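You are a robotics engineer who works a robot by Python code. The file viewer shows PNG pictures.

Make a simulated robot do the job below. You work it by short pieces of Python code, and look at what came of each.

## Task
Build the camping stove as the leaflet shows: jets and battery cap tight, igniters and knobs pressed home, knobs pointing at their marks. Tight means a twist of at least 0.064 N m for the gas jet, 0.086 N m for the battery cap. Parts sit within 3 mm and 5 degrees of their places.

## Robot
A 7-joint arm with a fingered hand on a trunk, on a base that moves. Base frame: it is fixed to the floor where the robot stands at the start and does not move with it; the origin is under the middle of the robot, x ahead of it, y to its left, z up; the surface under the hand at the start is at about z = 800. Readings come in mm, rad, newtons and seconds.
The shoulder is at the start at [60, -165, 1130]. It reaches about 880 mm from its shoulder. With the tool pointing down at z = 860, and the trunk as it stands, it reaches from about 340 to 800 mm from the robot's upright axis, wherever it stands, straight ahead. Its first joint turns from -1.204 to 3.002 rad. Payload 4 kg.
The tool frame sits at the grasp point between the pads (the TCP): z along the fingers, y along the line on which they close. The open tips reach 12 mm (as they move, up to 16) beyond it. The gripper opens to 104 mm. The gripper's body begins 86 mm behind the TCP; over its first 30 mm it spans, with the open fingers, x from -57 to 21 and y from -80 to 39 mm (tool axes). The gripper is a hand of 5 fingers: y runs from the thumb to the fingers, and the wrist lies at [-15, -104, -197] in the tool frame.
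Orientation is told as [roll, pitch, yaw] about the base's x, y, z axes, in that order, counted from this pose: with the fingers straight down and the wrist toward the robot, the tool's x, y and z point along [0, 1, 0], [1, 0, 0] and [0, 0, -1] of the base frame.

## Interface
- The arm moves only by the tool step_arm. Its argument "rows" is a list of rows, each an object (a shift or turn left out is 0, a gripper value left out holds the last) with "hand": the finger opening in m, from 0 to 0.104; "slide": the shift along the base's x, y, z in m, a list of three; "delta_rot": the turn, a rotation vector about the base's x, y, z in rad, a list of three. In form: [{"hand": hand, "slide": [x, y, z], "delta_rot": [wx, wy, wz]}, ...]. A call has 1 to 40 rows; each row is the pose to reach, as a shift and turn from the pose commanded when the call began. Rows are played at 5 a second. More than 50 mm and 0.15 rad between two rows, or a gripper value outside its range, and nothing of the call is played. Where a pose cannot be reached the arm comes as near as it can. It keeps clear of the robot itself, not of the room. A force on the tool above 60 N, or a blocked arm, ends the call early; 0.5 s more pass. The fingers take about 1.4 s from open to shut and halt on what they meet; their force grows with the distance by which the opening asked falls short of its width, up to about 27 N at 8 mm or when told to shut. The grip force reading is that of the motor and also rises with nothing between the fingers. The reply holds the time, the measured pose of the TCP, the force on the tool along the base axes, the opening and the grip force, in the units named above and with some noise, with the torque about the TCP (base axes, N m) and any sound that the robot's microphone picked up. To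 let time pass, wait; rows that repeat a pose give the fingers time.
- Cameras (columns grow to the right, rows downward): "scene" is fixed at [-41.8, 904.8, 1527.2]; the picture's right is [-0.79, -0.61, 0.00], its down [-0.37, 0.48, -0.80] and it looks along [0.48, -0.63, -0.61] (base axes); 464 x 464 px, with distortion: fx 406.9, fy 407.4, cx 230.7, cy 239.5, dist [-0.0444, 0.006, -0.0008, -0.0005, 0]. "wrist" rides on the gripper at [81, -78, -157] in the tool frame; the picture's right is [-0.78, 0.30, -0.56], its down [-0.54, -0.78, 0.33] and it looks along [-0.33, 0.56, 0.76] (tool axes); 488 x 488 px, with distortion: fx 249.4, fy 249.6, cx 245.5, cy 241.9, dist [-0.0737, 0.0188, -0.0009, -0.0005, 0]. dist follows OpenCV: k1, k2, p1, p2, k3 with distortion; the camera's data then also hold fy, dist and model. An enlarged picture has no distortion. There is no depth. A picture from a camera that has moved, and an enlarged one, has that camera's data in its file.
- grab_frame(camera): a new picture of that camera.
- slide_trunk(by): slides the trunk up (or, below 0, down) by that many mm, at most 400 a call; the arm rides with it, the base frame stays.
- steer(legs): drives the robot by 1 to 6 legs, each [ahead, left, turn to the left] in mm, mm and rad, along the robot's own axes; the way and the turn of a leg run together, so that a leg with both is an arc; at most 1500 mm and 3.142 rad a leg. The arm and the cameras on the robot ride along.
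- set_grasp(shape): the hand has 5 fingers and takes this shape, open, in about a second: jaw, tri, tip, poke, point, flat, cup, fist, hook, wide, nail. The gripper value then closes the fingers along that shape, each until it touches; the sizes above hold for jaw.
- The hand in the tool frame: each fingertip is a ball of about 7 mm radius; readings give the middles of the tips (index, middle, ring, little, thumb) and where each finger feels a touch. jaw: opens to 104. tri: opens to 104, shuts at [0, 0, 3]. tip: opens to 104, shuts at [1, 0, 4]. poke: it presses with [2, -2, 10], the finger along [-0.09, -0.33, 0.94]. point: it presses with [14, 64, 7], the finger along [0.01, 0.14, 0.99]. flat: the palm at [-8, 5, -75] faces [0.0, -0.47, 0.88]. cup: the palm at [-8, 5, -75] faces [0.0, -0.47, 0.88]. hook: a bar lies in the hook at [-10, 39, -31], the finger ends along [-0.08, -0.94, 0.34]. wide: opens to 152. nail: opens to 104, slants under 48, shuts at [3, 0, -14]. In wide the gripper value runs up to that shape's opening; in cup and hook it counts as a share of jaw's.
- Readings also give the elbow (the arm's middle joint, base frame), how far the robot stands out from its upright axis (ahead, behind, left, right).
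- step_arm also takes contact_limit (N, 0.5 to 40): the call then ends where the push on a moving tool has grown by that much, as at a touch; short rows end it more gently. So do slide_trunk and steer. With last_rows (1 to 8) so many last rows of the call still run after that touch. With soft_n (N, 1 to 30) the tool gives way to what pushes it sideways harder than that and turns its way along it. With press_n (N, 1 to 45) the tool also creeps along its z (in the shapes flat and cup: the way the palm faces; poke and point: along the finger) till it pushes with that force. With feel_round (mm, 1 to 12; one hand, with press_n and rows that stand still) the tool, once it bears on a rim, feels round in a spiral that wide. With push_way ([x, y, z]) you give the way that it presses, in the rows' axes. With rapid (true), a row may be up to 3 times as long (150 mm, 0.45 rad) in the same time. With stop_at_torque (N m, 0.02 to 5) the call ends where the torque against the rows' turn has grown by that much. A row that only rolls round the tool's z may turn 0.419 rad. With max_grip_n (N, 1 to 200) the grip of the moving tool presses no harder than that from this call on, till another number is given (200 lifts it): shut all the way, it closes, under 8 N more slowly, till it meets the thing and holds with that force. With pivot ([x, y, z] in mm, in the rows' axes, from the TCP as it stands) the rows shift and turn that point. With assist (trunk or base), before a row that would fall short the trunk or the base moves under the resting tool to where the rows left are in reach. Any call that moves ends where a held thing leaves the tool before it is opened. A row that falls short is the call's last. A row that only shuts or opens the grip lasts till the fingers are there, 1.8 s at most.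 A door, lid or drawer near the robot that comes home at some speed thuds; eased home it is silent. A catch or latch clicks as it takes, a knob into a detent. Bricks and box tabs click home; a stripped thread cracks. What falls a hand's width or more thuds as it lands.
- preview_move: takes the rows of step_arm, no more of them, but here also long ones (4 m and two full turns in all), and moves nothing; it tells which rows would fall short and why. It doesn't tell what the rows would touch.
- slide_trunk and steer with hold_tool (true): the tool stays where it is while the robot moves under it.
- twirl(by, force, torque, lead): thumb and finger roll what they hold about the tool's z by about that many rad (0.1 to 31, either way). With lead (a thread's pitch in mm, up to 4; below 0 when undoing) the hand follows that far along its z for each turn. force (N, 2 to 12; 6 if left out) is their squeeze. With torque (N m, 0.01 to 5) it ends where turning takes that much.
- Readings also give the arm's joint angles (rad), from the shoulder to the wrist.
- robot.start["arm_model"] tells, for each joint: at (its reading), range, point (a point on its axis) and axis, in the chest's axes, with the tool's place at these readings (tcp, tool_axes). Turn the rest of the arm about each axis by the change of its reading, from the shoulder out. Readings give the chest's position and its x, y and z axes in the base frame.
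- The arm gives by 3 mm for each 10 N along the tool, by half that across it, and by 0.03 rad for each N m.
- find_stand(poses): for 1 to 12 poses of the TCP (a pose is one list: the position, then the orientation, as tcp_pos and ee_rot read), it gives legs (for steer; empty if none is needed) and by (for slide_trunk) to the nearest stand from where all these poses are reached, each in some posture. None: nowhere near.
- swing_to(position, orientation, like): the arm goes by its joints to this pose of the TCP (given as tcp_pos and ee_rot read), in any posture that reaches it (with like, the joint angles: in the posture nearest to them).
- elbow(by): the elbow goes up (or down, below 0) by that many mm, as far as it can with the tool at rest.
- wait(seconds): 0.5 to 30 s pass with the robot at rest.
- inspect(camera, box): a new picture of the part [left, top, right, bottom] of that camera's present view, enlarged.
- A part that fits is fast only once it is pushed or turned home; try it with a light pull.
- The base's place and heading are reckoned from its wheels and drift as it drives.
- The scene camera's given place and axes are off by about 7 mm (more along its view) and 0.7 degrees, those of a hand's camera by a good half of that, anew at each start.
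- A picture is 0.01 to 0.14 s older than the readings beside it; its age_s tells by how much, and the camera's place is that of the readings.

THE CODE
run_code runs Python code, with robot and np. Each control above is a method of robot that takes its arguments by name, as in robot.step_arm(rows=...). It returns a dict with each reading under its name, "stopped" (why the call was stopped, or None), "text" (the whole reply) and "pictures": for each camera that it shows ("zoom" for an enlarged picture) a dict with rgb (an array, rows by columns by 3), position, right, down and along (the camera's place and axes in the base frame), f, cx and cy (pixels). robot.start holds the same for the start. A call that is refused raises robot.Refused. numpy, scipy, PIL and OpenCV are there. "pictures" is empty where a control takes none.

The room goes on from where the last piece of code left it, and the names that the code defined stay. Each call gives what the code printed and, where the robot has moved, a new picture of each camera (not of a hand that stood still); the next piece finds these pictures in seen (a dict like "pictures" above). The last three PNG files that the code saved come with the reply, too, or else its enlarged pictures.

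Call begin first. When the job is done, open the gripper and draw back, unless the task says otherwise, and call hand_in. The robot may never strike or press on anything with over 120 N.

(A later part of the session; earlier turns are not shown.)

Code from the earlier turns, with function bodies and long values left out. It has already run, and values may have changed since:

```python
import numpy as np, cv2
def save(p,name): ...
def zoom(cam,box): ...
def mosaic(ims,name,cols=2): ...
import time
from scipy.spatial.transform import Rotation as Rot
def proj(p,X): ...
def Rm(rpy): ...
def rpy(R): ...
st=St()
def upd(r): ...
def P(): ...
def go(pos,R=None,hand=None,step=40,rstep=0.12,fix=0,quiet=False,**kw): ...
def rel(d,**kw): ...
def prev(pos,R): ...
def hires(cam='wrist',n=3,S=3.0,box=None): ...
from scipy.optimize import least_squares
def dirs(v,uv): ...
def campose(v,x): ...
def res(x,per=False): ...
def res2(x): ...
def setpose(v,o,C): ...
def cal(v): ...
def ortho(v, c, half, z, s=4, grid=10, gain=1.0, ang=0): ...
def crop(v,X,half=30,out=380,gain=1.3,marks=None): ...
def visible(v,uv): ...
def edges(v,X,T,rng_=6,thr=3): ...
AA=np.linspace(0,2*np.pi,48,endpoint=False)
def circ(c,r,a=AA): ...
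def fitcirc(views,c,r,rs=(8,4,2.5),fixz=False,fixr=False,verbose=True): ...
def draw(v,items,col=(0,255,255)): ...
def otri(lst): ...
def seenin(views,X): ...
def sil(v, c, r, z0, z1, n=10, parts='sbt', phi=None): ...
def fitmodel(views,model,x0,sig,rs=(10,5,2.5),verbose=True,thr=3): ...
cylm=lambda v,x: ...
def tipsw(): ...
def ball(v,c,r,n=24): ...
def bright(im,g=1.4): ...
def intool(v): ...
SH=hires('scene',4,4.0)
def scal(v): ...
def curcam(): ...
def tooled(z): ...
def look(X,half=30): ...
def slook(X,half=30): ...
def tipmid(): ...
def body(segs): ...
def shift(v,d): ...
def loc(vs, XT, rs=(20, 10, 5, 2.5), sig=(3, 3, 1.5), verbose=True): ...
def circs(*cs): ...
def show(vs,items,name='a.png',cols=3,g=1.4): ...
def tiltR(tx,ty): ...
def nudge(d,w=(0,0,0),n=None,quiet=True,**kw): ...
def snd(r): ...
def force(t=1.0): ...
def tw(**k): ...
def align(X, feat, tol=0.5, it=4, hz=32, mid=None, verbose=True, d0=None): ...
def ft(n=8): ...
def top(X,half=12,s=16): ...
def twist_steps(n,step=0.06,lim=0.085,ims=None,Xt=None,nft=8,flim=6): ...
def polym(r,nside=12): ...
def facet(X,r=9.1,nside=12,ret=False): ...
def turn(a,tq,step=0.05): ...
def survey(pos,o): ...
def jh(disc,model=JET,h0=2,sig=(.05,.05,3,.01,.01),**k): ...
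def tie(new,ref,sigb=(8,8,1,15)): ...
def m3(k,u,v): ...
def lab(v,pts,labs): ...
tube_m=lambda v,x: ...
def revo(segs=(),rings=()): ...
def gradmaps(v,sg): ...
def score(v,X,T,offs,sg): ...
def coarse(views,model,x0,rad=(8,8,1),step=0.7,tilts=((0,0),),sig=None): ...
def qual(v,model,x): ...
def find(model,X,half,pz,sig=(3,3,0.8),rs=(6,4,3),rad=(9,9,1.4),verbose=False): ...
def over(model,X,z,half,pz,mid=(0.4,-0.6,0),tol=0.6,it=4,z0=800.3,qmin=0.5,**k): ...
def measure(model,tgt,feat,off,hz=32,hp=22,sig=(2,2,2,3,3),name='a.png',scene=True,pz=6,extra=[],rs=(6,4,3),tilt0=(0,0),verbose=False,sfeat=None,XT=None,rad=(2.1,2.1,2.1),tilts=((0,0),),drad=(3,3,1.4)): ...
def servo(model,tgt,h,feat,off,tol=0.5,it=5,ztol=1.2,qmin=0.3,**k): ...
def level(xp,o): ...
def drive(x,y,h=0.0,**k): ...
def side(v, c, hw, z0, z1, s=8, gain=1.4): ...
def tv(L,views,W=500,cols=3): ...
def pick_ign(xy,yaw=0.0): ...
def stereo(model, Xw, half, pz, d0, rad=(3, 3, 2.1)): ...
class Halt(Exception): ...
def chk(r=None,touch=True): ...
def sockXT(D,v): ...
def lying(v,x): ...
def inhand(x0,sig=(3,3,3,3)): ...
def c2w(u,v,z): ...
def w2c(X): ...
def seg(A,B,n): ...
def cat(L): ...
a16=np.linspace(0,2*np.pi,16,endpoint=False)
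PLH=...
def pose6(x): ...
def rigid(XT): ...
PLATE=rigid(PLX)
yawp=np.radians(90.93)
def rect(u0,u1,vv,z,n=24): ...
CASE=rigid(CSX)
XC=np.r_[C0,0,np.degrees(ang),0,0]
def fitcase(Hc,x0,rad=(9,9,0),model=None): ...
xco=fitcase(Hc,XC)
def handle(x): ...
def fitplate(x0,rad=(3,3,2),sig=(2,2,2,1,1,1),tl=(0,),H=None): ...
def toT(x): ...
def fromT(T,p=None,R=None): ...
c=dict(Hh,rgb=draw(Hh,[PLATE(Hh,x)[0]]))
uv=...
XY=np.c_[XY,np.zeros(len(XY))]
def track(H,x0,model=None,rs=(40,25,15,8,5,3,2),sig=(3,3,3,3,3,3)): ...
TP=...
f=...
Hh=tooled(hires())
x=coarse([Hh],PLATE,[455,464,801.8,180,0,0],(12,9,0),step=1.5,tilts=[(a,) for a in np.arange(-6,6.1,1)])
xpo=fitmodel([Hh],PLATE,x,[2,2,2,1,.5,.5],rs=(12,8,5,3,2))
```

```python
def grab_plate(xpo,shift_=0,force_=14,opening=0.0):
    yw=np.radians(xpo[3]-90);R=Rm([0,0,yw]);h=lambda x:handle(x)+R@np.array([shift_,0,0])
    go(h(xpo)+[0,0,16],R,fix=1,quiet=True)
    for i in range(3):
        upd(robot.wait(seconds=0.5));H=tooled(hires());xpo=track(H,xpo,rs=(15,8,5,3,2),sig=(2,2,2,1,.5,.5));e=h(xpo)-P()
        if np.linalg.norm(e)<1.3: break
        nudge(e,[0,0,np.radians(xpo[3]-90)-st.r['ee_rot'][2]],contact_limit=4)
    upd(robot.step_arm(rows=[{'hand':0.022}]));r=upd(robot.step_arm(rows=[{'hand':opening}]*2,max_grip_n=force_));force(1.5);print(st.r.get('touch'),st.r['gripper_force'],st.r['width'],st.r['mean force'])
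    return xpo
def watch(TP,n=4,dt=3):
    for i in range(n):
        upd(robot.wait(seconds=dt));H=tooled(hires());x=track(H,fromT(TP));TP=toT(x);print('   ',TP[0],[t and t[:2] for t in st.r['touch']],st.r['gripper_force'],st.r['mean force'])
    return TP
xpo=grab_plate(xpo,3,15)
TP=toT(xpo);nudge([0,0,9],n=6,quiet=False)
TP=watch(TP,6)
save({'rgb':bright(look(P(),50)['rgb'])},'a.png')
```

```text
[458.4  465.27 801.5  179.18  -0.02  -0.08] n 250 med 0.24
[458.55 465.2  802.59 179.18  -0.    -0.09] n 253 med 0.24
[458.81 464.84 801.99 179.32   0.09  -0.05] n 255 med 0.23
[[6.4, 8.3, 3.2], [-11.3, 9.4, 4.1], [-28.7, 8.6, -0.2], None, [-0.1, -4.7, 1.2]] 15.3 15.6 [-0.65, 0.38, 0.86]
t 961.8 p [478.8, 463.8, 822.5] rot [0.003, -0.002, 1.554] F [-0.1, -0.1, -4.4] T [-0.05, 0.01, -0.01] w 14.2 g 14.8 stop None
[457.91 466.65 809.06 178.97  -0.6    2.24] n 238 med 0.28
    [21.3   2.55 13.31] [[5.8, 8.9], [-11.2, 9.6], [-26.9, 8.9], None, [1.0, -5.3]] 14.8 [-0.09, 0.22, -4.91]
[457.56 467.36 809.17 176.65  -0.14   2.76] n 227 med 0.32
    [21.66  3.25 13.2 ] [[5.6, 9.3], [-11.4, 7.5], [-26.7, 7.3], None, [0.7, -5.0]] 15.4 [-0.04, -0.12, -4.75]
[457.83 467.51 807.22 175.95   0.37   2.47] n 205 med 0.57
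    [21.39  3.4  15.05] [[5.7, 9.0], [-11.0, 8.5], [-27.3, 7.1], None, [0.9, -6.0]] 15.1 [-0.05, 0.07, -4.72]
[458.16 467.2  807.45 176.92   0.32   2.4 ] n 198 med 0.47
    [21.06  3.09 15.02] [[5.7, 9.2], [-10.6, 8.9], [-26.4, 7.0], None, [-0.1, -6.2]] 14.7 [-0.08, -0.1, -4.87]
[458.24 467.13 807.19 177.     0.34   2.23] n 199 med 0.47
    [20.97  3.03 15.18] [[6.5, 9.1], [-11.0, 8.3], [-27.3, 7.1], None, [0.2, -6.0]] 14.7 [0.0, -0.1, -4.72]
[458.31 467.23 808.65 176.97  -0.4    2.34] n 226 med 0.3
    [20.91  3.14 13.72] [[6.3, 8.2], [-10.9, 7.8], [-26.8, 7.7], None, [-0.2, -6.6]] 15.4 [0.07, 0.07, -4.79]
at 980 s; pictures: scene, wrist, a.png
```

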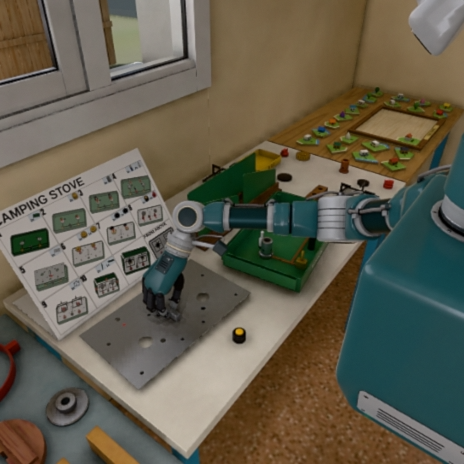

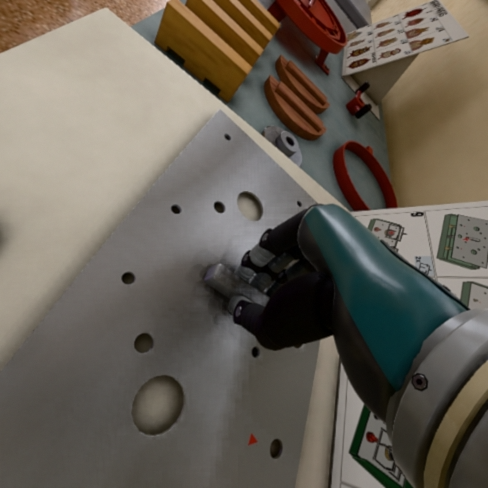

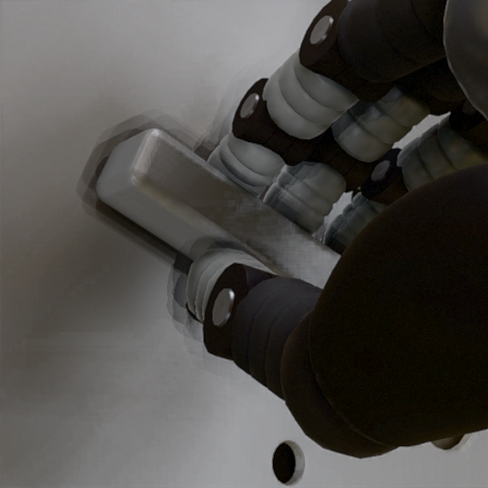

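```python
PLE=cat([seg([82,-176,0],[82,176,0],30),seg([-130,-176,0],[-130,176,0],30),seg([-130,176,0],[82,176,0],20),seg([-130,-176,0],[82,-176,0],20)])
a24=np.linspace(0,2*np.pi,24,endpoint=False)
def PLATE(v,x,which=PLH):
    R=pose6(x);c=R.T@(v['position']-x[:3]);L=[]
    for u,w,r in which:
        a0=np.arctan2(c[1]-w,c[0]-u);aa=(AA if r>10 else a24)+0.03
        X,T=circ([u,w,0],r,a0+aa);X[np.cos(aa)<0,2]=-2.0;L.append((X,T))
    X,T=cat(L+[PLE]);return X@R.T+x[:3],T@R.T
TP=watch(TP,1,1)
chk(nudge([0,0,24],n=6));chk(go([470,460,900],step=12,quiet=True));chk(go([395,400,965],[0,0,yawp],step=15))
TP=watch(TP,1,1)
chk(go([372,250,965],[0,0,0.3],step=10,rstep=0.045))
TP=watch(TP,1,1)
```

```text
[458.19 467.3  808.1  176.99   0.06   2.41] n 296 med 0.44
    [21.05  3.11 14.23] [[5.6, 8.7], [-10.1, 7.7], [-28.4, 6.3], None, [-0.1, -5.6]] 14.8 [0.03, 0.0, -4.72]
t 985.9 p [395.1, 399.6, 962.6] rot [0.0, -0.004, 1.584] F [0.9, -0.1, -5.0] T [0.02, 0.03, 0.04] w 11.7 g 15.2 stop None
    ['touch: [[6.6, 9.5, 4.1], [-11.5, 8.2, 3.4], [-26.3, 7.2, 2.3], -, [0.1, -5.7, 2.0]]']
[373.58 402.14 949.08 177.92  -2.9    3.88] n 282 med 0.41
    [21.48  2.77 13.53] [[5.1, 8.7], [-10.8, 7.9], [-26.6, 6.9], None, [-0.4, -6.1]] 15.0 [0.05, 0.14, -5.1]
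t 993.1 p [372.5, 249.4, 966.1] rot [-0.005, 0.003, 0.304] F [0.3, 0.6, -5.1] T [0.01, 0.05, -0.02] w 12.2 g 15.0 stop None
    ['touch: [[4.8, 8.6, 2.9], [-11.1, 7.4, 4.3], [-27.3, 5.8, 0.0], -, [-0.4, -5.4, 2.0]]']
[370.11 270.55 952.42 101.07   3.57   4.66] n 267 med 0.38
    [20.97  4.11 13.46] [[5.0, 9.6], [-10.3, 6.9], [-26.8, 5.9], None, [-0.7, -6.5]] 14.6 [0.01, -0.23, -5.06]
at 994 s; pictures: scene, wrist, 1920_zoom.png, 1921_zoom.png, 1922_zoom.png
```

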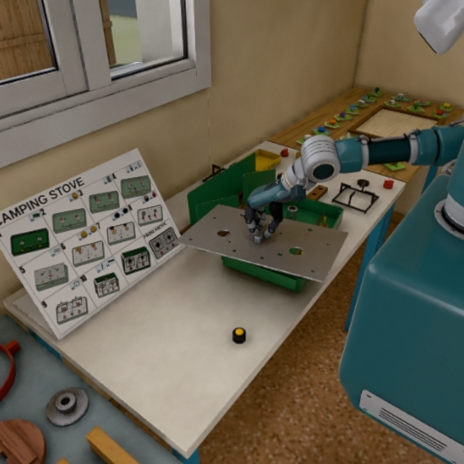

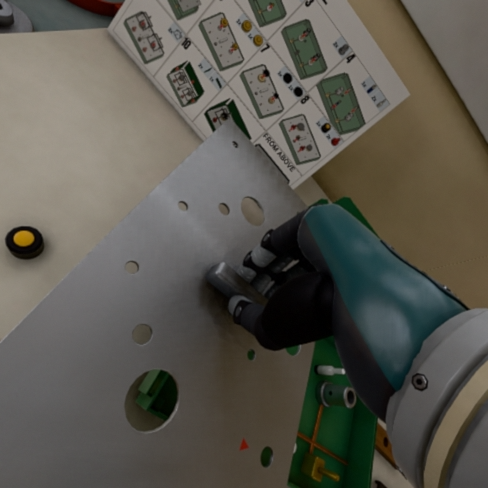

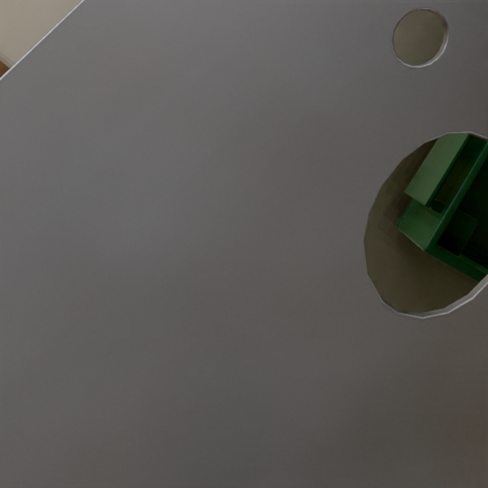

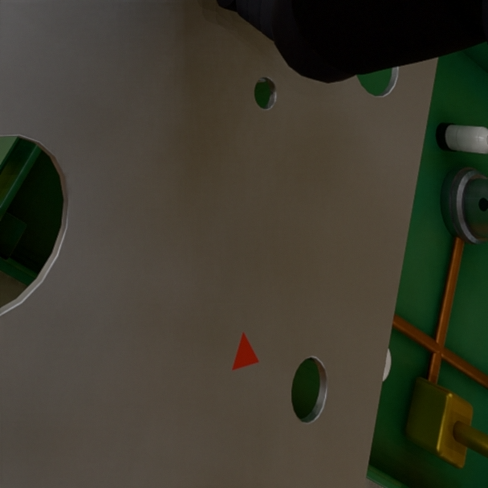

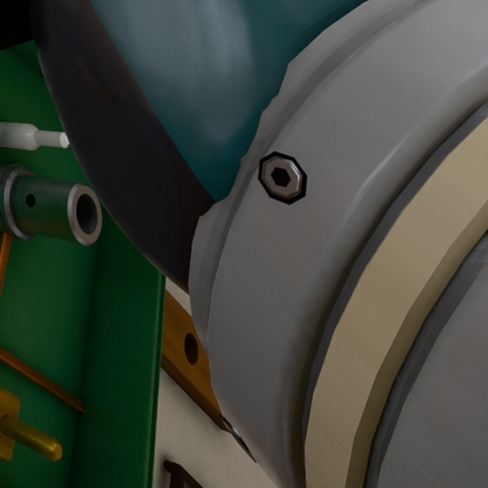

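```python
def toolfor(TP,xt):
    R=pose6(xt)@TP[1].T;return xt[:3]-R@TP[0],R
xt=np.r_[xco[:2]+[-38,10],950,xco[3],0,0]
p,R=toolfor(TP,xt);print(p,rpy(R),prev(p,R).split('\n')[0])
chk(go(p,R,step=8,rstep=0.048))
TP=watch(TP,2,2)
xt=np.r_[xco[:2],905,xco[3],0,0];p,R=toolfor(TP,xt);print(p,rpy(R),prev(p,R).split('\n')[0])
chk(go(p,R,step=5,rstep=0.02));print(st.r['joint angles'])
TP=watch(TP,2,2);Hh=tooled(hires());x=track(Hh,fromT(TP),rs=(5,3,2))
show([Hh],[PLATE(Hh,x)[0],CASE(Hh,xco)[0]],cols=1,g=1.2)
```

```text
[378.85  67.8  965.02] [-0.09 -0.05 -1.3 ] every row is in reach
t 1001.3 p [378.6, 67.3, 967.4] rot [-0.091, -0.05, -1.298] F [0.2, 0.5, -4.7] T [0.0, 0.01, 0.05] w 12.2 g 14.6 stop None
    ['touch: [[6.2, 7.6, 3.4], [-11.4, 6.8, 3.8], [-27.3, 7.0, 1.3], -, [-0.9, -6.0, 1.5]]']
[399.44  69.8  952.7   11.59   1.63  -2.4 ] n 254 med 0.3
    [21.88  2.82 12.42] [[5.6, 7.6], [-11.0, 6.7], [-26.6, 5.6], None, [-0.5, -5.5]] 14.8 [-0.21, -0.03, -4.87]
[399.45  69.91 952.72  11.61   1.65  -2.39] n 255 med 0.3
    [21.88  2.82 12.4 ] [[6.1, 7.8], [-10.8, 7.0], [-27.0, 5.6], None, [0.4, -6.2]] 14.7 [0.11, -0.21, -4.92]
[416.84  57.5  920.09] [-0.14 -0.07 -1.34] every row is in reach
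t 1008.3 p [417.5, 58.6, 918.6] rot [-0.139, -0.068, -1.347] F [1.2, -0.4, -5.7] T [-0.05, -0.01, 0.02] w 12.2 g 14.8 stop None
    ['touch: [[6.1, 7.7, 2.7], [-11.1, 7.0, 4.5], [-27.3, 6.9, 0.3], -, [-0.3, -6.5, 2.1]]']
[0.667, 1.066, -0.756, 1.632, 0.48, -1.792, 1.614]
[437.86  59.69 904.38   8.56   0.41  -0.56] n 237 med 0.46
    [21.94  2.7  11.41] [[6.7, 8.2], [-10.6, 7.2], [-26.9, 5.9], None, [-0.7, -6.1]] 14.8 [0.05, 0.03, -4.92]
[437.78  59.63 903.54   8.82   0.17  -0.81] n 254 med 0.31
    [21.96  2.69 12.25] [[6.0, 7.8], [-11.4, 7.6], [-26.9, 6.4], None, [-0.6, -5.7]] 15.3 [-0.01, 0.03, -4.89]
[437.77  59.61 903.53   8.82   0.16  -0.8 ] n 254 med 0.31
at 1012 s; pictures: scene, wrist, a.png
```

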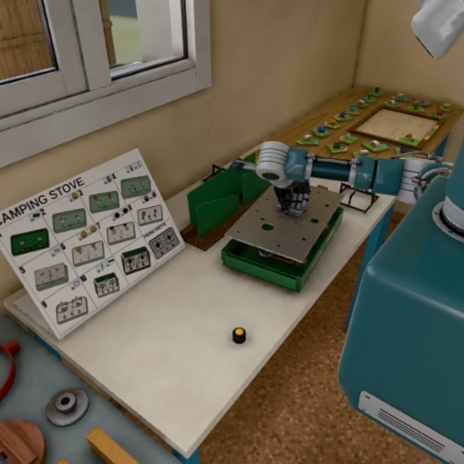

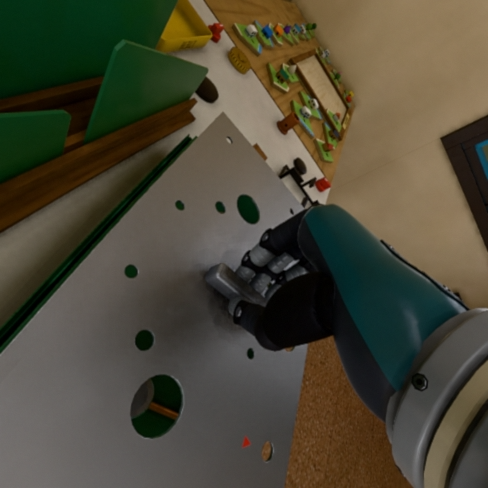

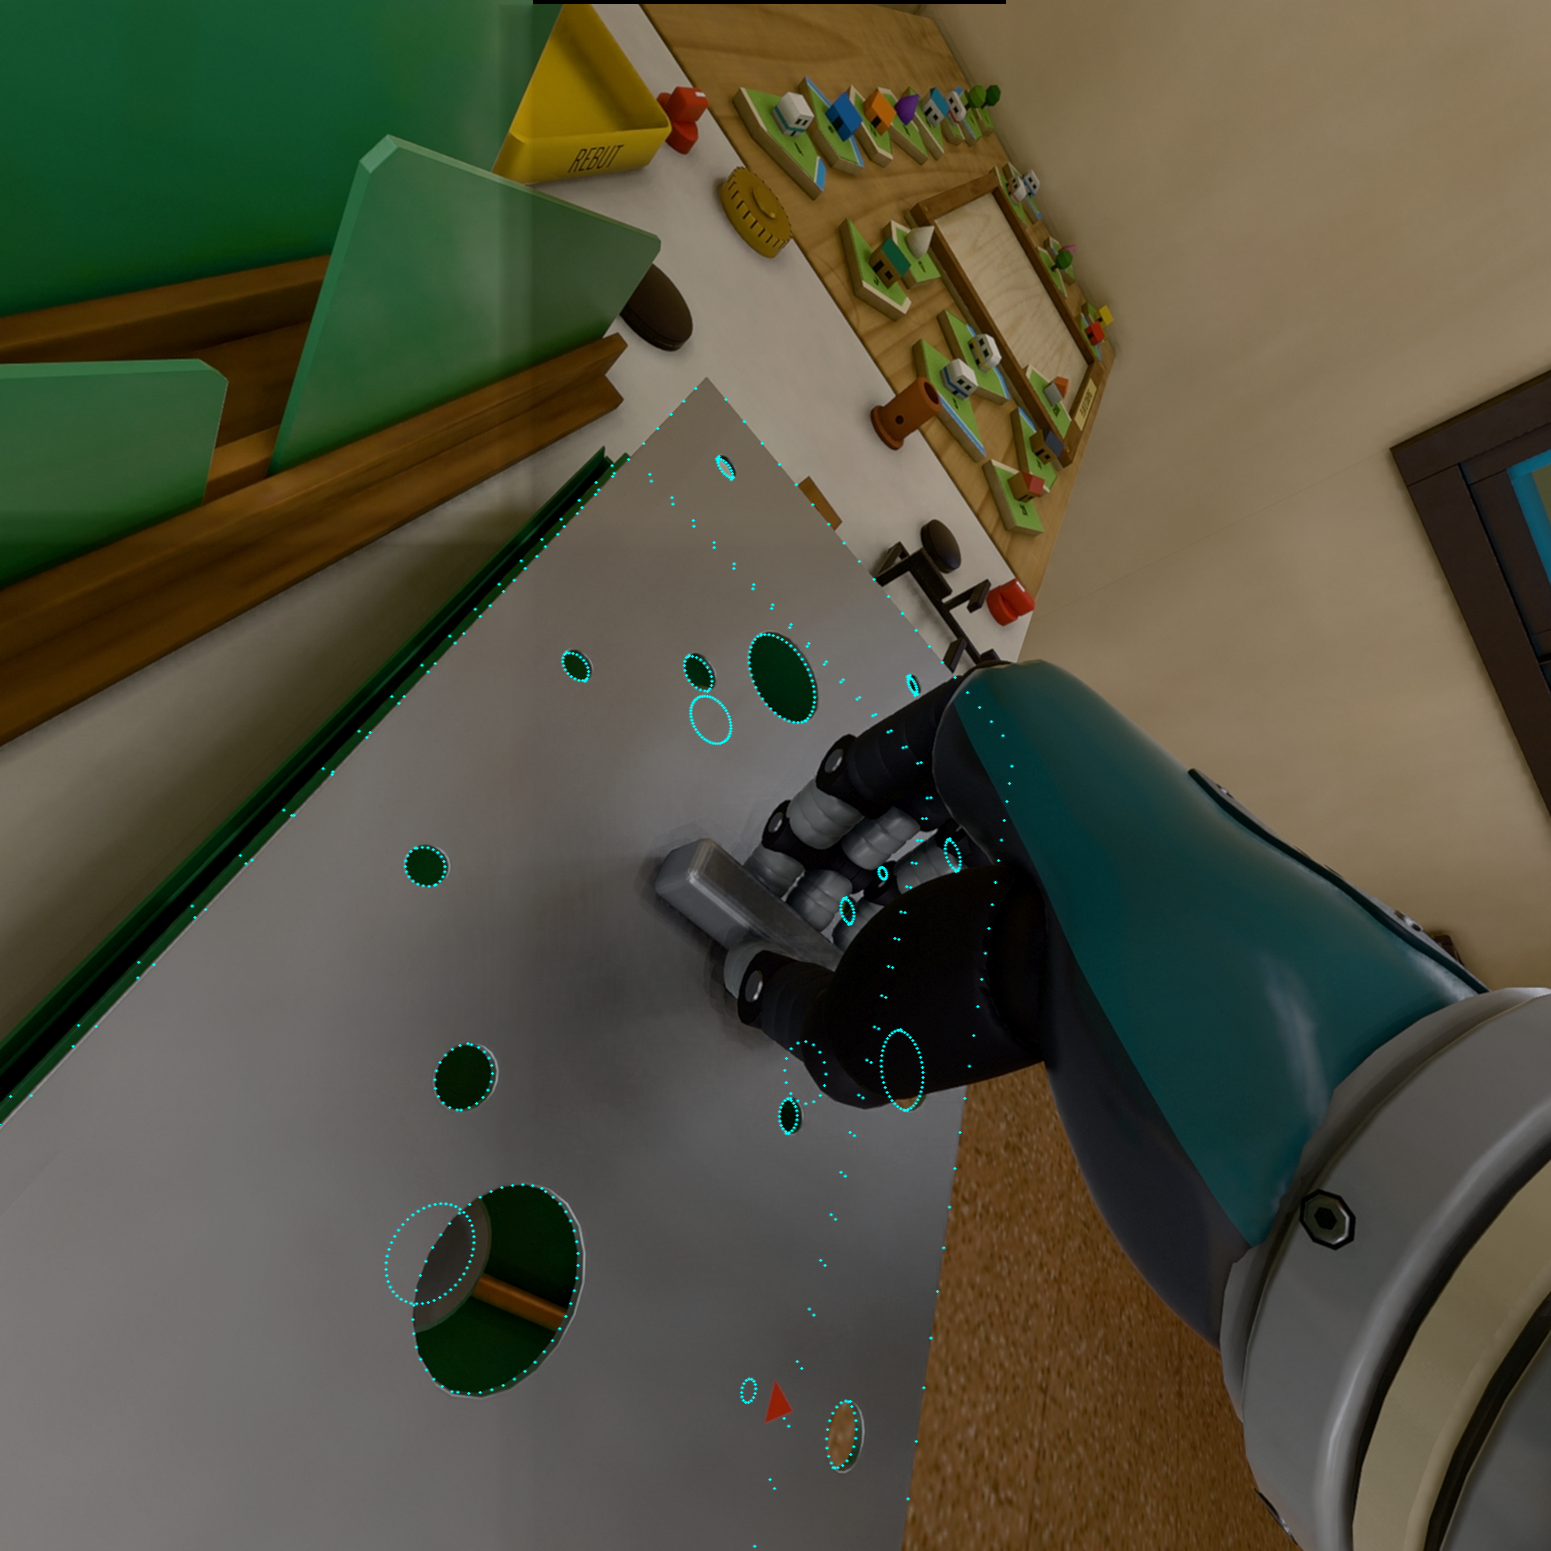

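```python
def stiles(box=(215,170,351,300)):
    l,t,r,b=box;mx,my=(l+r)/2,(t+b)/2
    return [scal(zoom('scene',bb)) for bb in ([l,t,mx+2,my+2],[mx-2,t,r,my+2],[l,my-2,mx+2,b],[mx-2,my-2,r,b])]
def hidden(v,X,xp):
    R=pose6(xp);c=R.T@(v['position']-xp[:3]);Y=(X-xp[:3])@R;hid=np.zeros(len(X),bool)
    for zz in (0,-2):
        t=(c[2]-zz)/(c[2]-Y[:,2]);Q=c+t[:,None]*(Y-c)
        ins=(t<1)&(Q[:,0]>-131)&(Q[:,0]<83)&(np.abs(Q[:,1])<177)
        for u,w,r in PLH: ins&=np.hypot(Q[:,0]-u,Q[:,1]-w)>r-0.8
        hid|=ins
    return hid
def casefeat(v,x,rim=True):
    R=pose6(x);lv={'position':R.T@(v['position']-x[:3])}
    L=rect(-133.7,85.5,179.9,852,36)+rect(-131.1,83.0,177.4,852,36) if rim else []
    for s in (1,-1):
        L+=[circ([0,s*90,862.3],9.6),sil(lv,[0,s*90],14.76,846,861.2,parts='st'),circ([-102,s*90,865],2.6,a16),sil(lv,[-102,s*90],4.0,846,860,n=5,parts='s')]
        L+=[sil(lv,[27,s*63],4.0,848,862,n=6,parts='s'),sil(lv,[27,s*63],0.9,866,870,n=3,parts='s')]
    X,T=cat(L);return X@R.T+x[:3],T@R.T
SH4=dict(SH);SH4=scal(SH4)
xcs=fitmodel([SH4],lambda v,x:CASE(v,x) if 0 else (CASE(v,x)[0][:160],CASE(v,x)[1][:160]),XC,[5,5,5,1,.01,.01],rs=(4,3,2));print(xcs-XC)
def joint(Hw,Sv,xp,xc,xcs,rs=(6,4,2.5)):
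    # xp, xc: plate and case in the hand's frame; xcs: the case in the scene camera's frame
    def tos(xp,xc,xs):
        Rr=pose6(xs)@pose6(xc).T;return fromT((np.zeros(3),np.eye(3)),xs[:3]+Rr@(xp[:3]-xc[:3]),Rr@pose6(xp))
    z0=np.r_[xp,xc,xcs];sig=np.array([3,3,3,2,2,2, 1.2,1.2,1.2,.25,.25,.25, .5,.5,.5,.05,.05,.05]);z=z0.copy()
    def feats_(z):
        xp,xc,xs=z[:6],z[6:12],z[12:];xps=tos(xp,xc,xs)
        return [(Hw,PLATE(Hw,xp),None),(Hw,casefeat(Hw,xc),xp)]+[(v,PLATE(v,xps),None) for v in Sv]+[(v,casefeat(v,xs),xps) for v in Sv]
    for g in rs:
        E=[]
        for v,(X,T),occ in feats_(z):
            ok,e,n=edges(v,X,T,g,2.5)
            if occ is not None: ok&=~hidden(v,X,occ)
            E.append((ok,e,n))
        f=lambda z:[((proj(v,X)-e)*n).sum(1)[ok] for (v,(X,T),o),(ok,e,n) in zip(feats_(z),E)]
        def ff(z):
            r=np.concatenate(f(z));return np.r_[np.sign(r)*np.sqrt(np.log1p((r/max(.5,g/5))**2)),(z-z0)/sig]
        z=least_squares(ff,z,max_nfev=15).x
    r=f(z);FF=feats_(z);xp,xc=z[:6],z[6:12];relp=fromT((np.zeros(3),np.eye(3)),pose6(xc).T@(xp[:3]-xc[:3]),pose6(xc).T@pose6(xp))
    print('plate in case',relp,'| n',[len(a) for a in r],'med',np.round(np.median(np.abs(np.concatenate(r))),2),'| case',xc-XC)
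    def ov(v,k): return draw(dict(v,rgb=bright(v['rgb'],1.2)),[FF[i][1][0][~hidden(v,FF[i][1][0],FF[i][2])] if FF[i][2] is not None else FF[i][1][0] for i in k])
    joint.w=ov(Hw,[0,1]);joint.s=[ov(v,[2+i,2+len(Sv)+i]) for i,v in enumerate(Sv)]
    return xp,xc,relp
Sv=stiles();t=time.time()
xp,xc,relp=joint(Hh,Sv,x,xco,xcs,rs=(12,8,5,3));print(time.time()-t)
mosaic(joint.s,'b.png');save({'rgb':joint.w[350:,:1100]},'a.png')
```

```text
[434.01  65.01   0.47   8.79  -0.01  -0.  ] n 117 med 0.26
[ 0.68  0.16  0.47  0.07 -0.01 -0.  ]
plate in case [  0.73   0.35 904.4   -0.16   0.18  -0.77] | n [258, 56, 177, 220, 43, 37, 0, 42, 50, 53] med 0.51 | case [ 6.12 -6.42 -0.69  0.29 -0.05 -0.15]
12.74798059463501
at 1012 s; pictures: b.png, a.png
```

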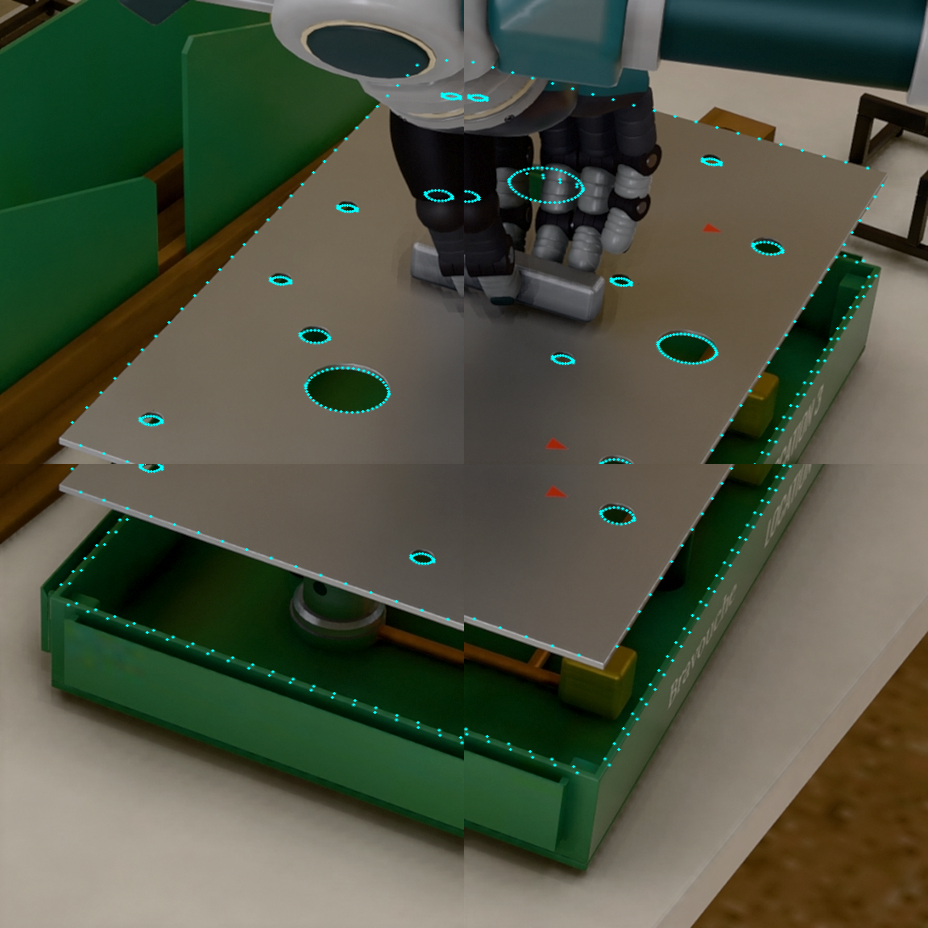

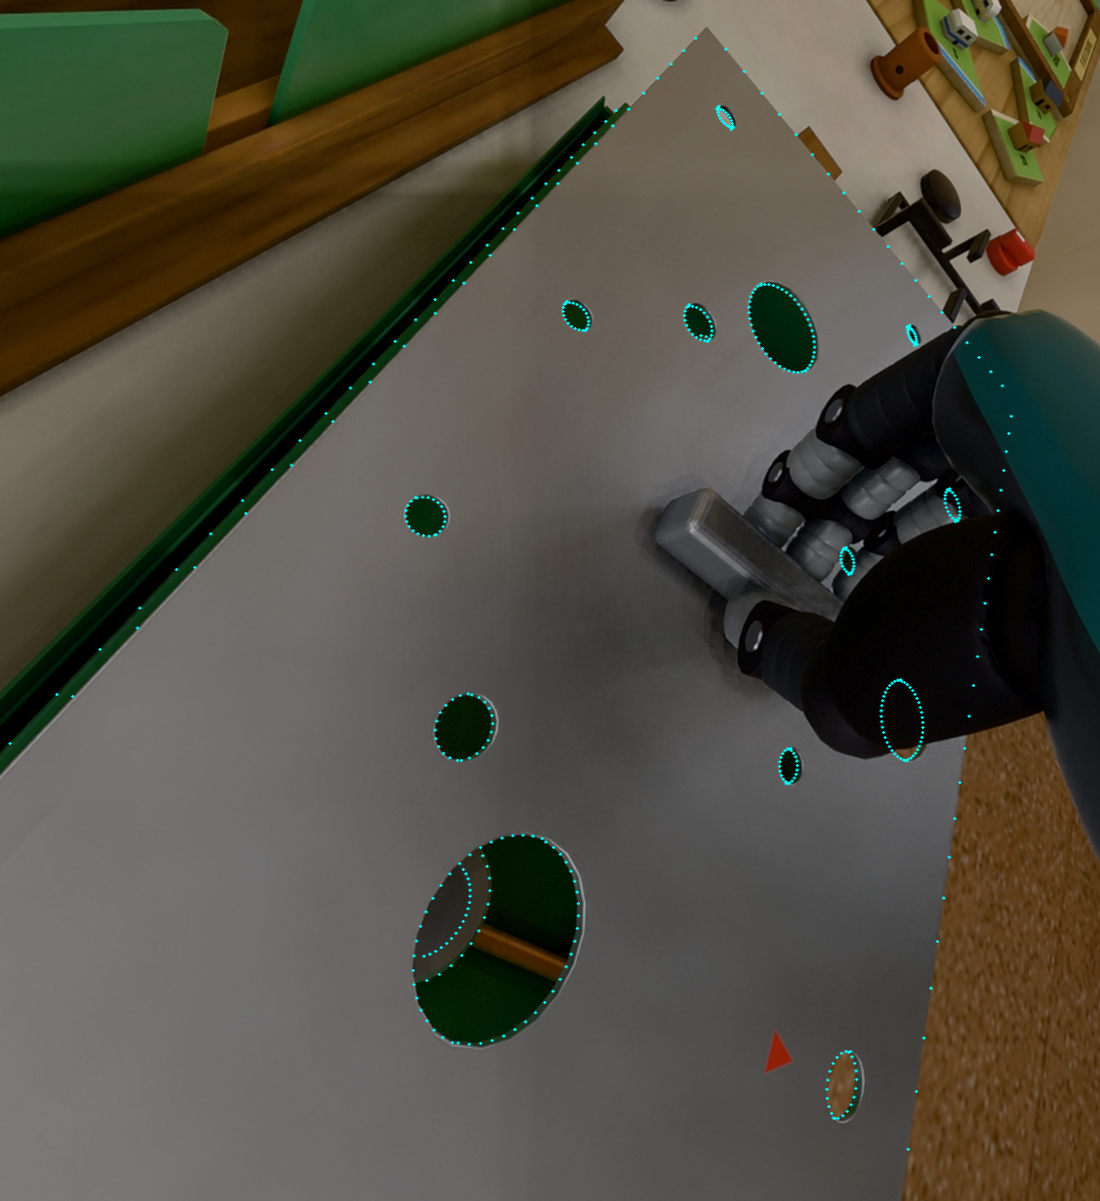

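```python
def pstep(z,xp,xc,gain=1.0,cl=3.0,n=None):
    xt=np.r_[xc[:2],xc[2]+z,xc[3],xc[4],xc[5]]
    w=Rot.from_matrix(pose6(xt)@pose6(xp).T).as_rotvec()*gain;r_=xp[:3]-P()
    dd=(xt[:3]-xp[:3])*[gain,gain,1]+r_-Rot.from_rotvec(w).apply(r_)
    return nudge(dd,w,n=n or max(2,int(np.linalg.norm(dd)/2.5)),contact_limit=cl)
def pmeas(xc):
    global TP
    upd(robot.wait(seconds=1));H=tooled(hires());x=track(H,fromT(TP),rs=(25,15,8,5,3))
    xp,xc,relp=joint(H,stiles(),x,np.r_[xc[:4],0,0],xcs,rs=(10,6,4,3));TP=toT(xp);print('    F',st.r['mean force'],st.r['torque'])
    mosaic(joint.s,'b.png');save({'rgb':joint.w[350:,:1100]},'a.png')
    return xp,xc,relp
TP=toT(xp)
pstep(879,xp,xc);xp,xc,relp=pmeas(xc)
if np.abs(relp[:2]).max()>1.5 or abs(relp[3])>0.6 or np.abs(relp[4:]).max()>1: pstep(877,xp,xc);xp,xc,relp=pmeas(xc)
```

```text
[438.84  58.75 877.89   9.53   0.05  -0.48] n 255 med 0.37
plate in case [  2.23  -0.6  879.17   0.47   0.12  -0.52] | n [254, 106, 155, 207, 104, 40, 12, 36, 57, 50] med 0.53 | case [ 4.3  -6.87 -1.17  0.34 -0.07 -0.07]
    F [-0.11, 0.23, -5.0] [0.02, -0.04, 0.01]
[437.64  57.02 876.8    9.14  -0.04  -0.14] n 255 med 0.34
plate in case [  0.34  -1.39 877.22  -0.06   0.02  -0.17] | n [260, 115, 144, 199, 107, 41, 12, 39, 65, 49] med 0.5 | case [ 4.23 -7.17 -0.36  0.49 -0.04 -0.03]
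    F [0.16, -0.03, -4.85] [0.0, -0.05, 0.02]
at 1018 s; pictures: scene, wrist, b.png, a.png
```

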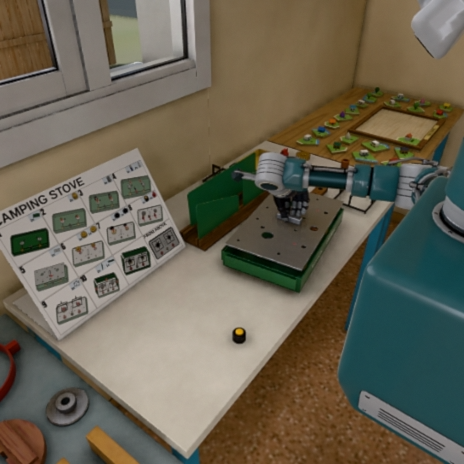

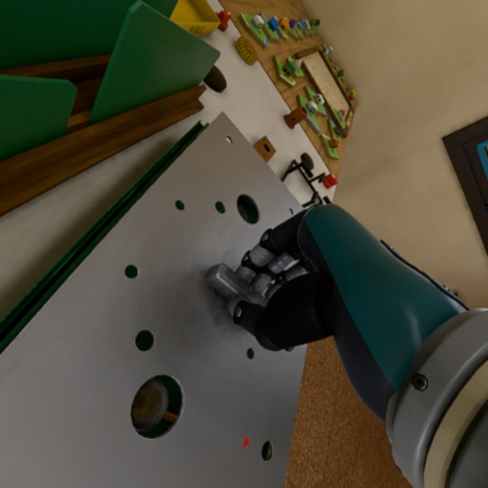

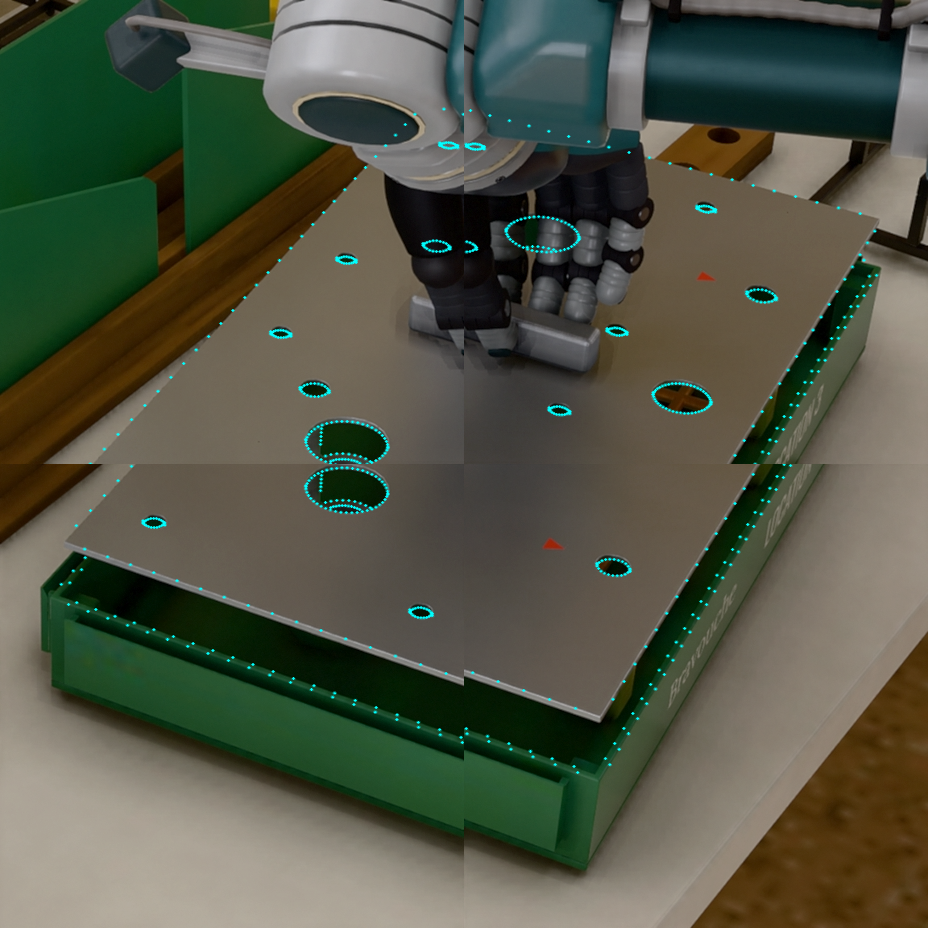

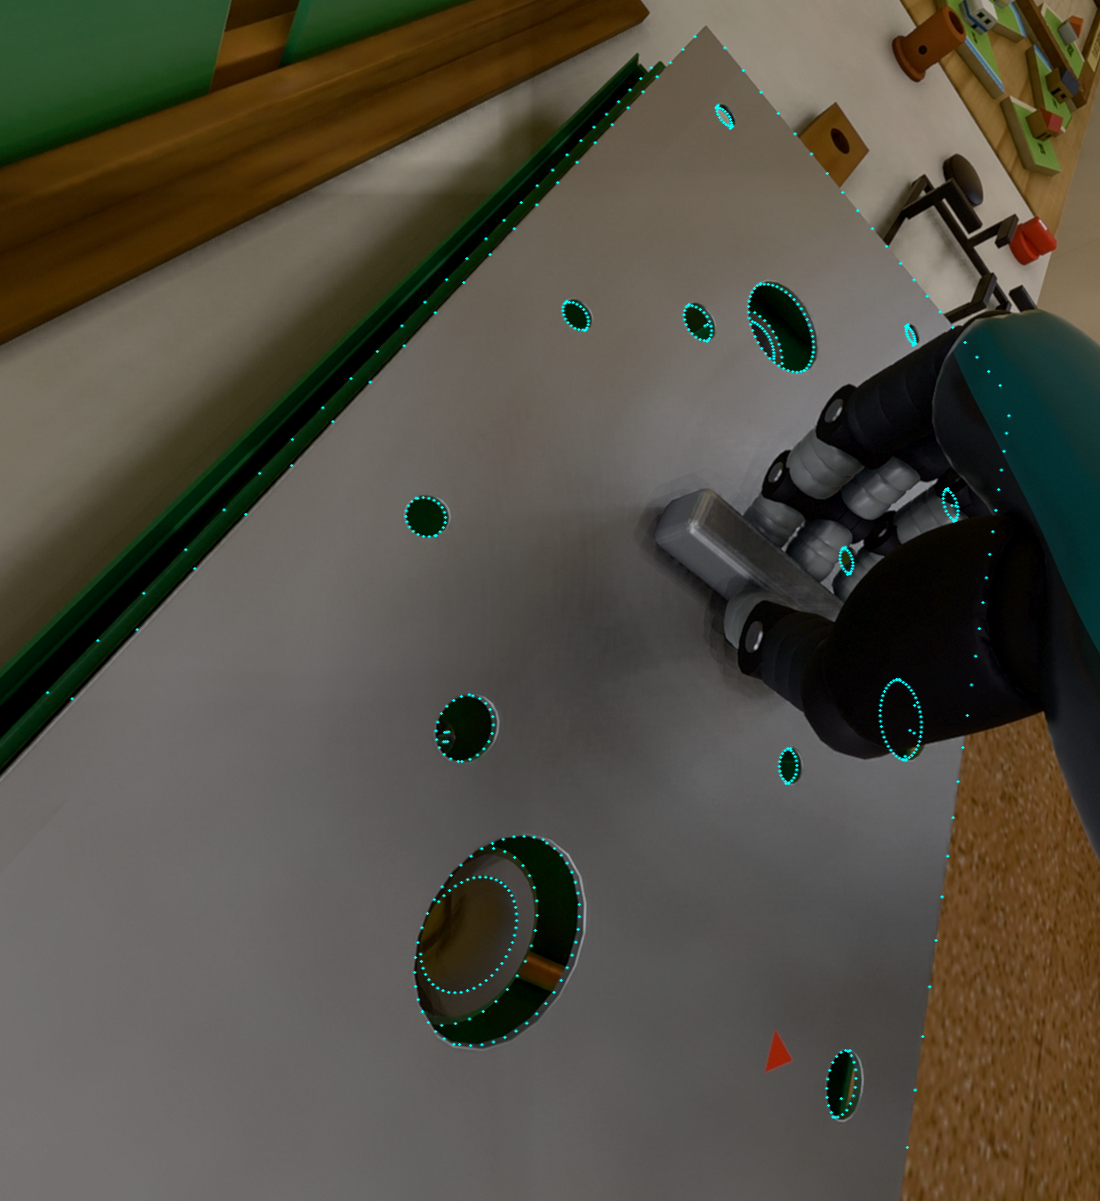

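```python
r=pstep(868,xp,xc,gain=0.7,cl=2);xp,xc,relp=pmeas(xc)
if not r['stopped']:
    r=pstep(858,xp,xc,gain=0.7,cl=2,n=8);xp,xc,relp=pmeas(xc)
```

```text
[437.41  57.07 868.91   8.65   0.08   0.16] n 264 med 0.78
plate in case [  0.38  -0.37 867.69  -0.41  -0.28   0.08] | n [250, 190, 126, 208, 116, 84, 14, 72, 92, 66] med 0.56 | case [ 4.69 -6.17  0.21  0.33  0.09 -0.07]
    F [-0.11, -0.33, -4.74] [0.0, -0.05, 0.01]
[437.51  58.85 858.58   9.08  -0.46   0.01] n 244 med 0.43
plate in case [  0.59   0.24 858.27   0.09  -0.59   0.14] | n [245, 226, 99, 200, 130, 104, 17, 104, 116, 71] med 0.47 | case [ 5.24 -3.5   0.48  0.29  0.18 -0.1 ]
    F [0.03, -0.03, -4.96] [0.03, -0.03, 0.03]
at 1024 s; pictures: scene, wrist, b.png, a.png
```

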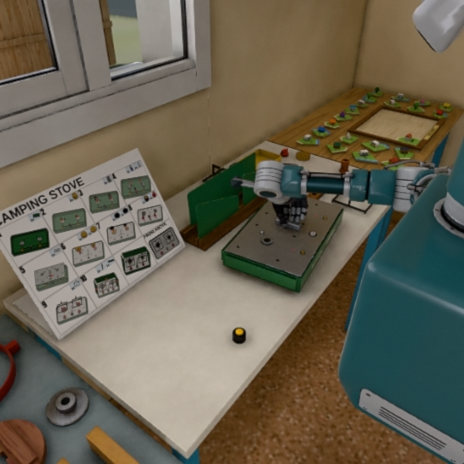

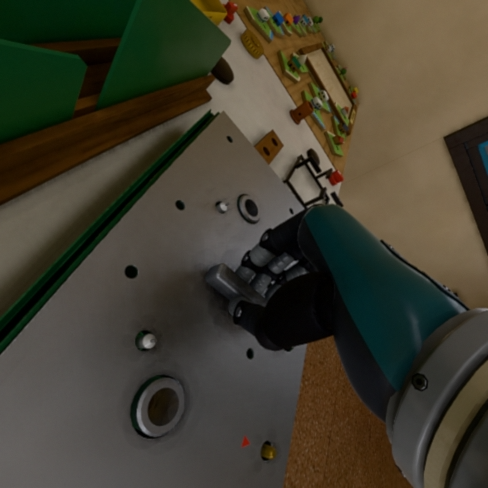

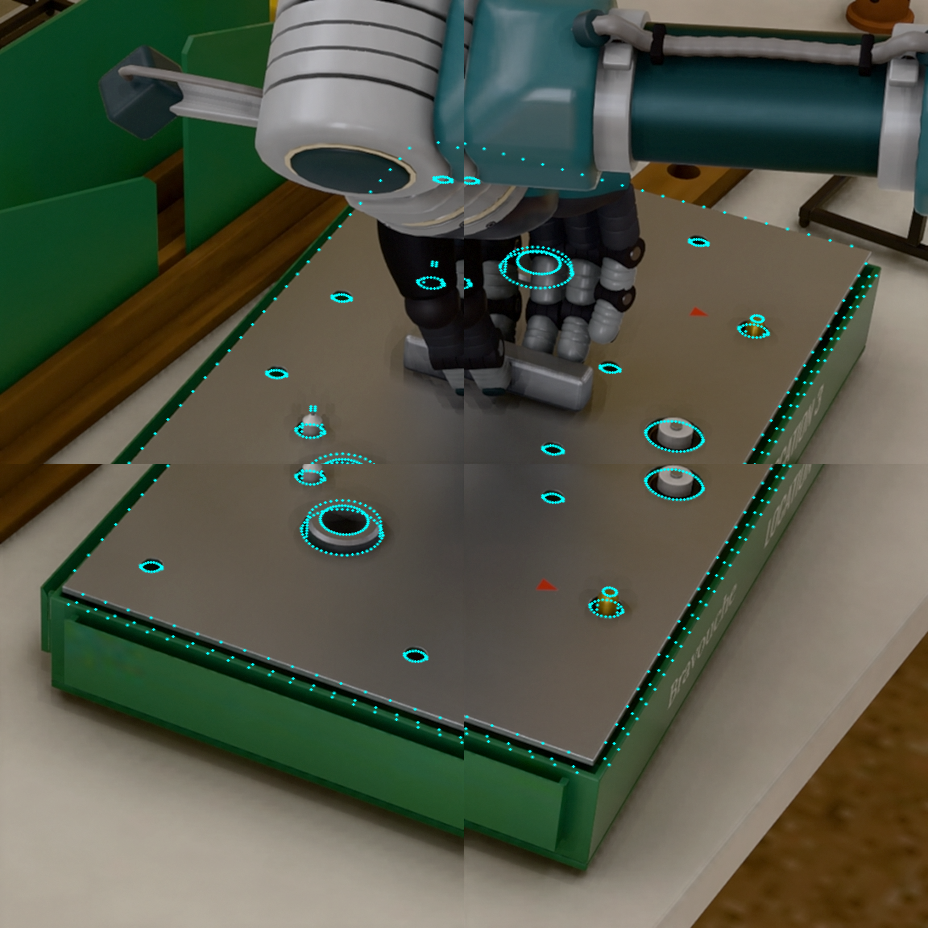

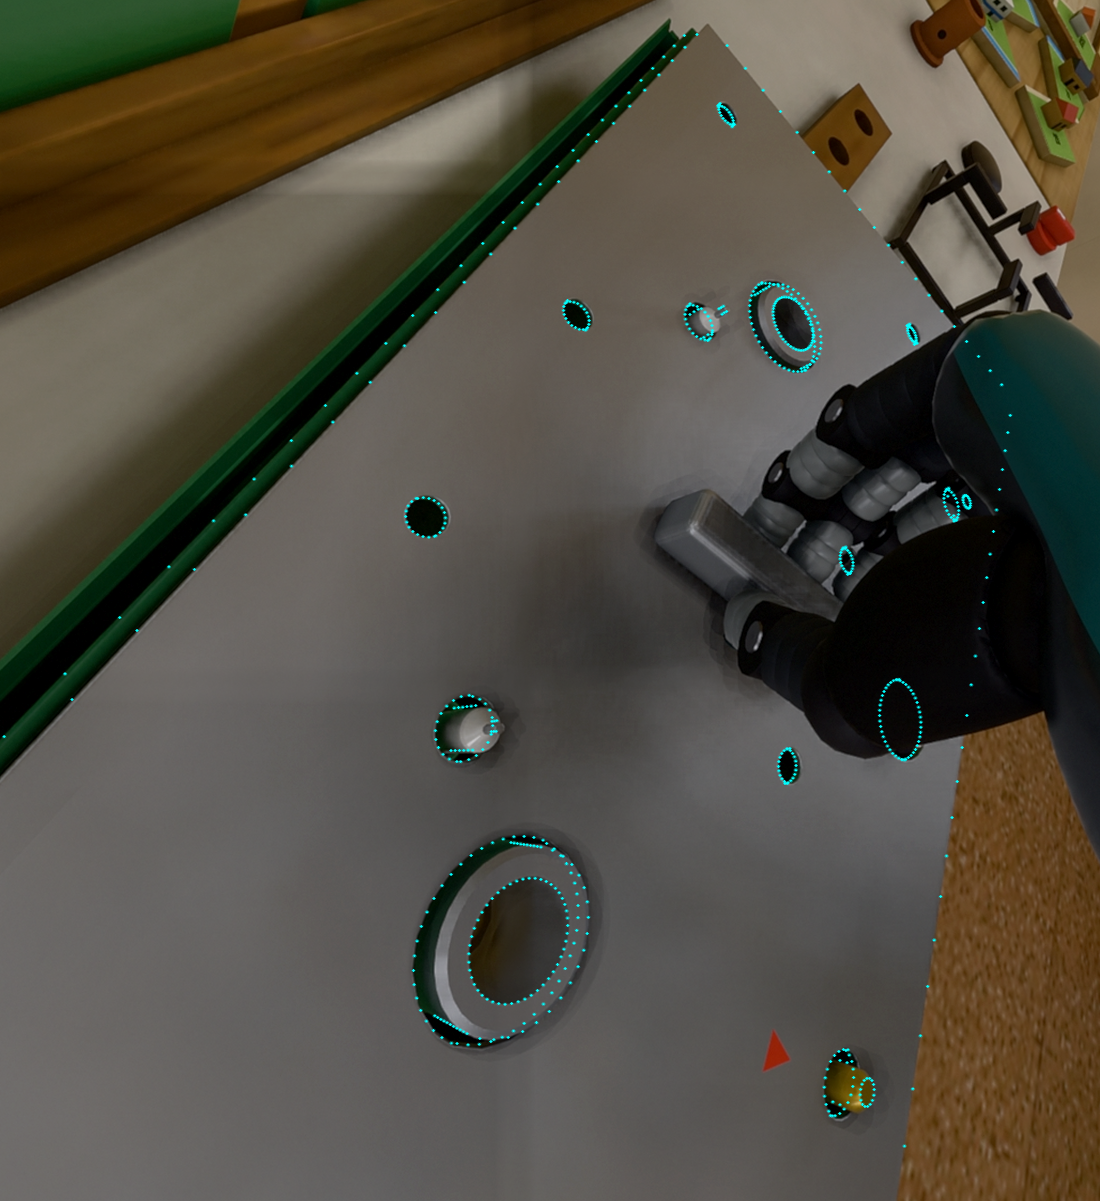

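```python
r=pstep(846,xp,xc,gain=0.7,cl=4.5,n=10);xp,xc,relp=pmeas(xc)
```

```text
t 1026.4 p [417.2, 58.6, 862.7] rot [-0.158, -0.069, -1.346] F [-3.6, -0.3, -2.7] T [-0.03, 0.03, -0.03] w 12.1 g 15.0 stop stopped in row 10: the force on the tool changed by as much as was asked; the commanded pose now lies on the row's line, as far along as the tool got
[436.75  59.36 847.26   8.94  -0.08   0.03] n 232 med 0.42
plate in case [  0.81   0.91 848.96  -0.06   0.05   0.01] | n [238, 286, 95, 153, 126, 107, 74, 132, 155, 77] med 0.56 | case [ 3.96 -7.79 -1.47  0.3  -0.1  -0.07]
    F [-2.84, -0.31, -2.76] [-0.03, 0.0, 0.03]
at 1027 s; pictures: scene, wrist, b.png, a.png
```

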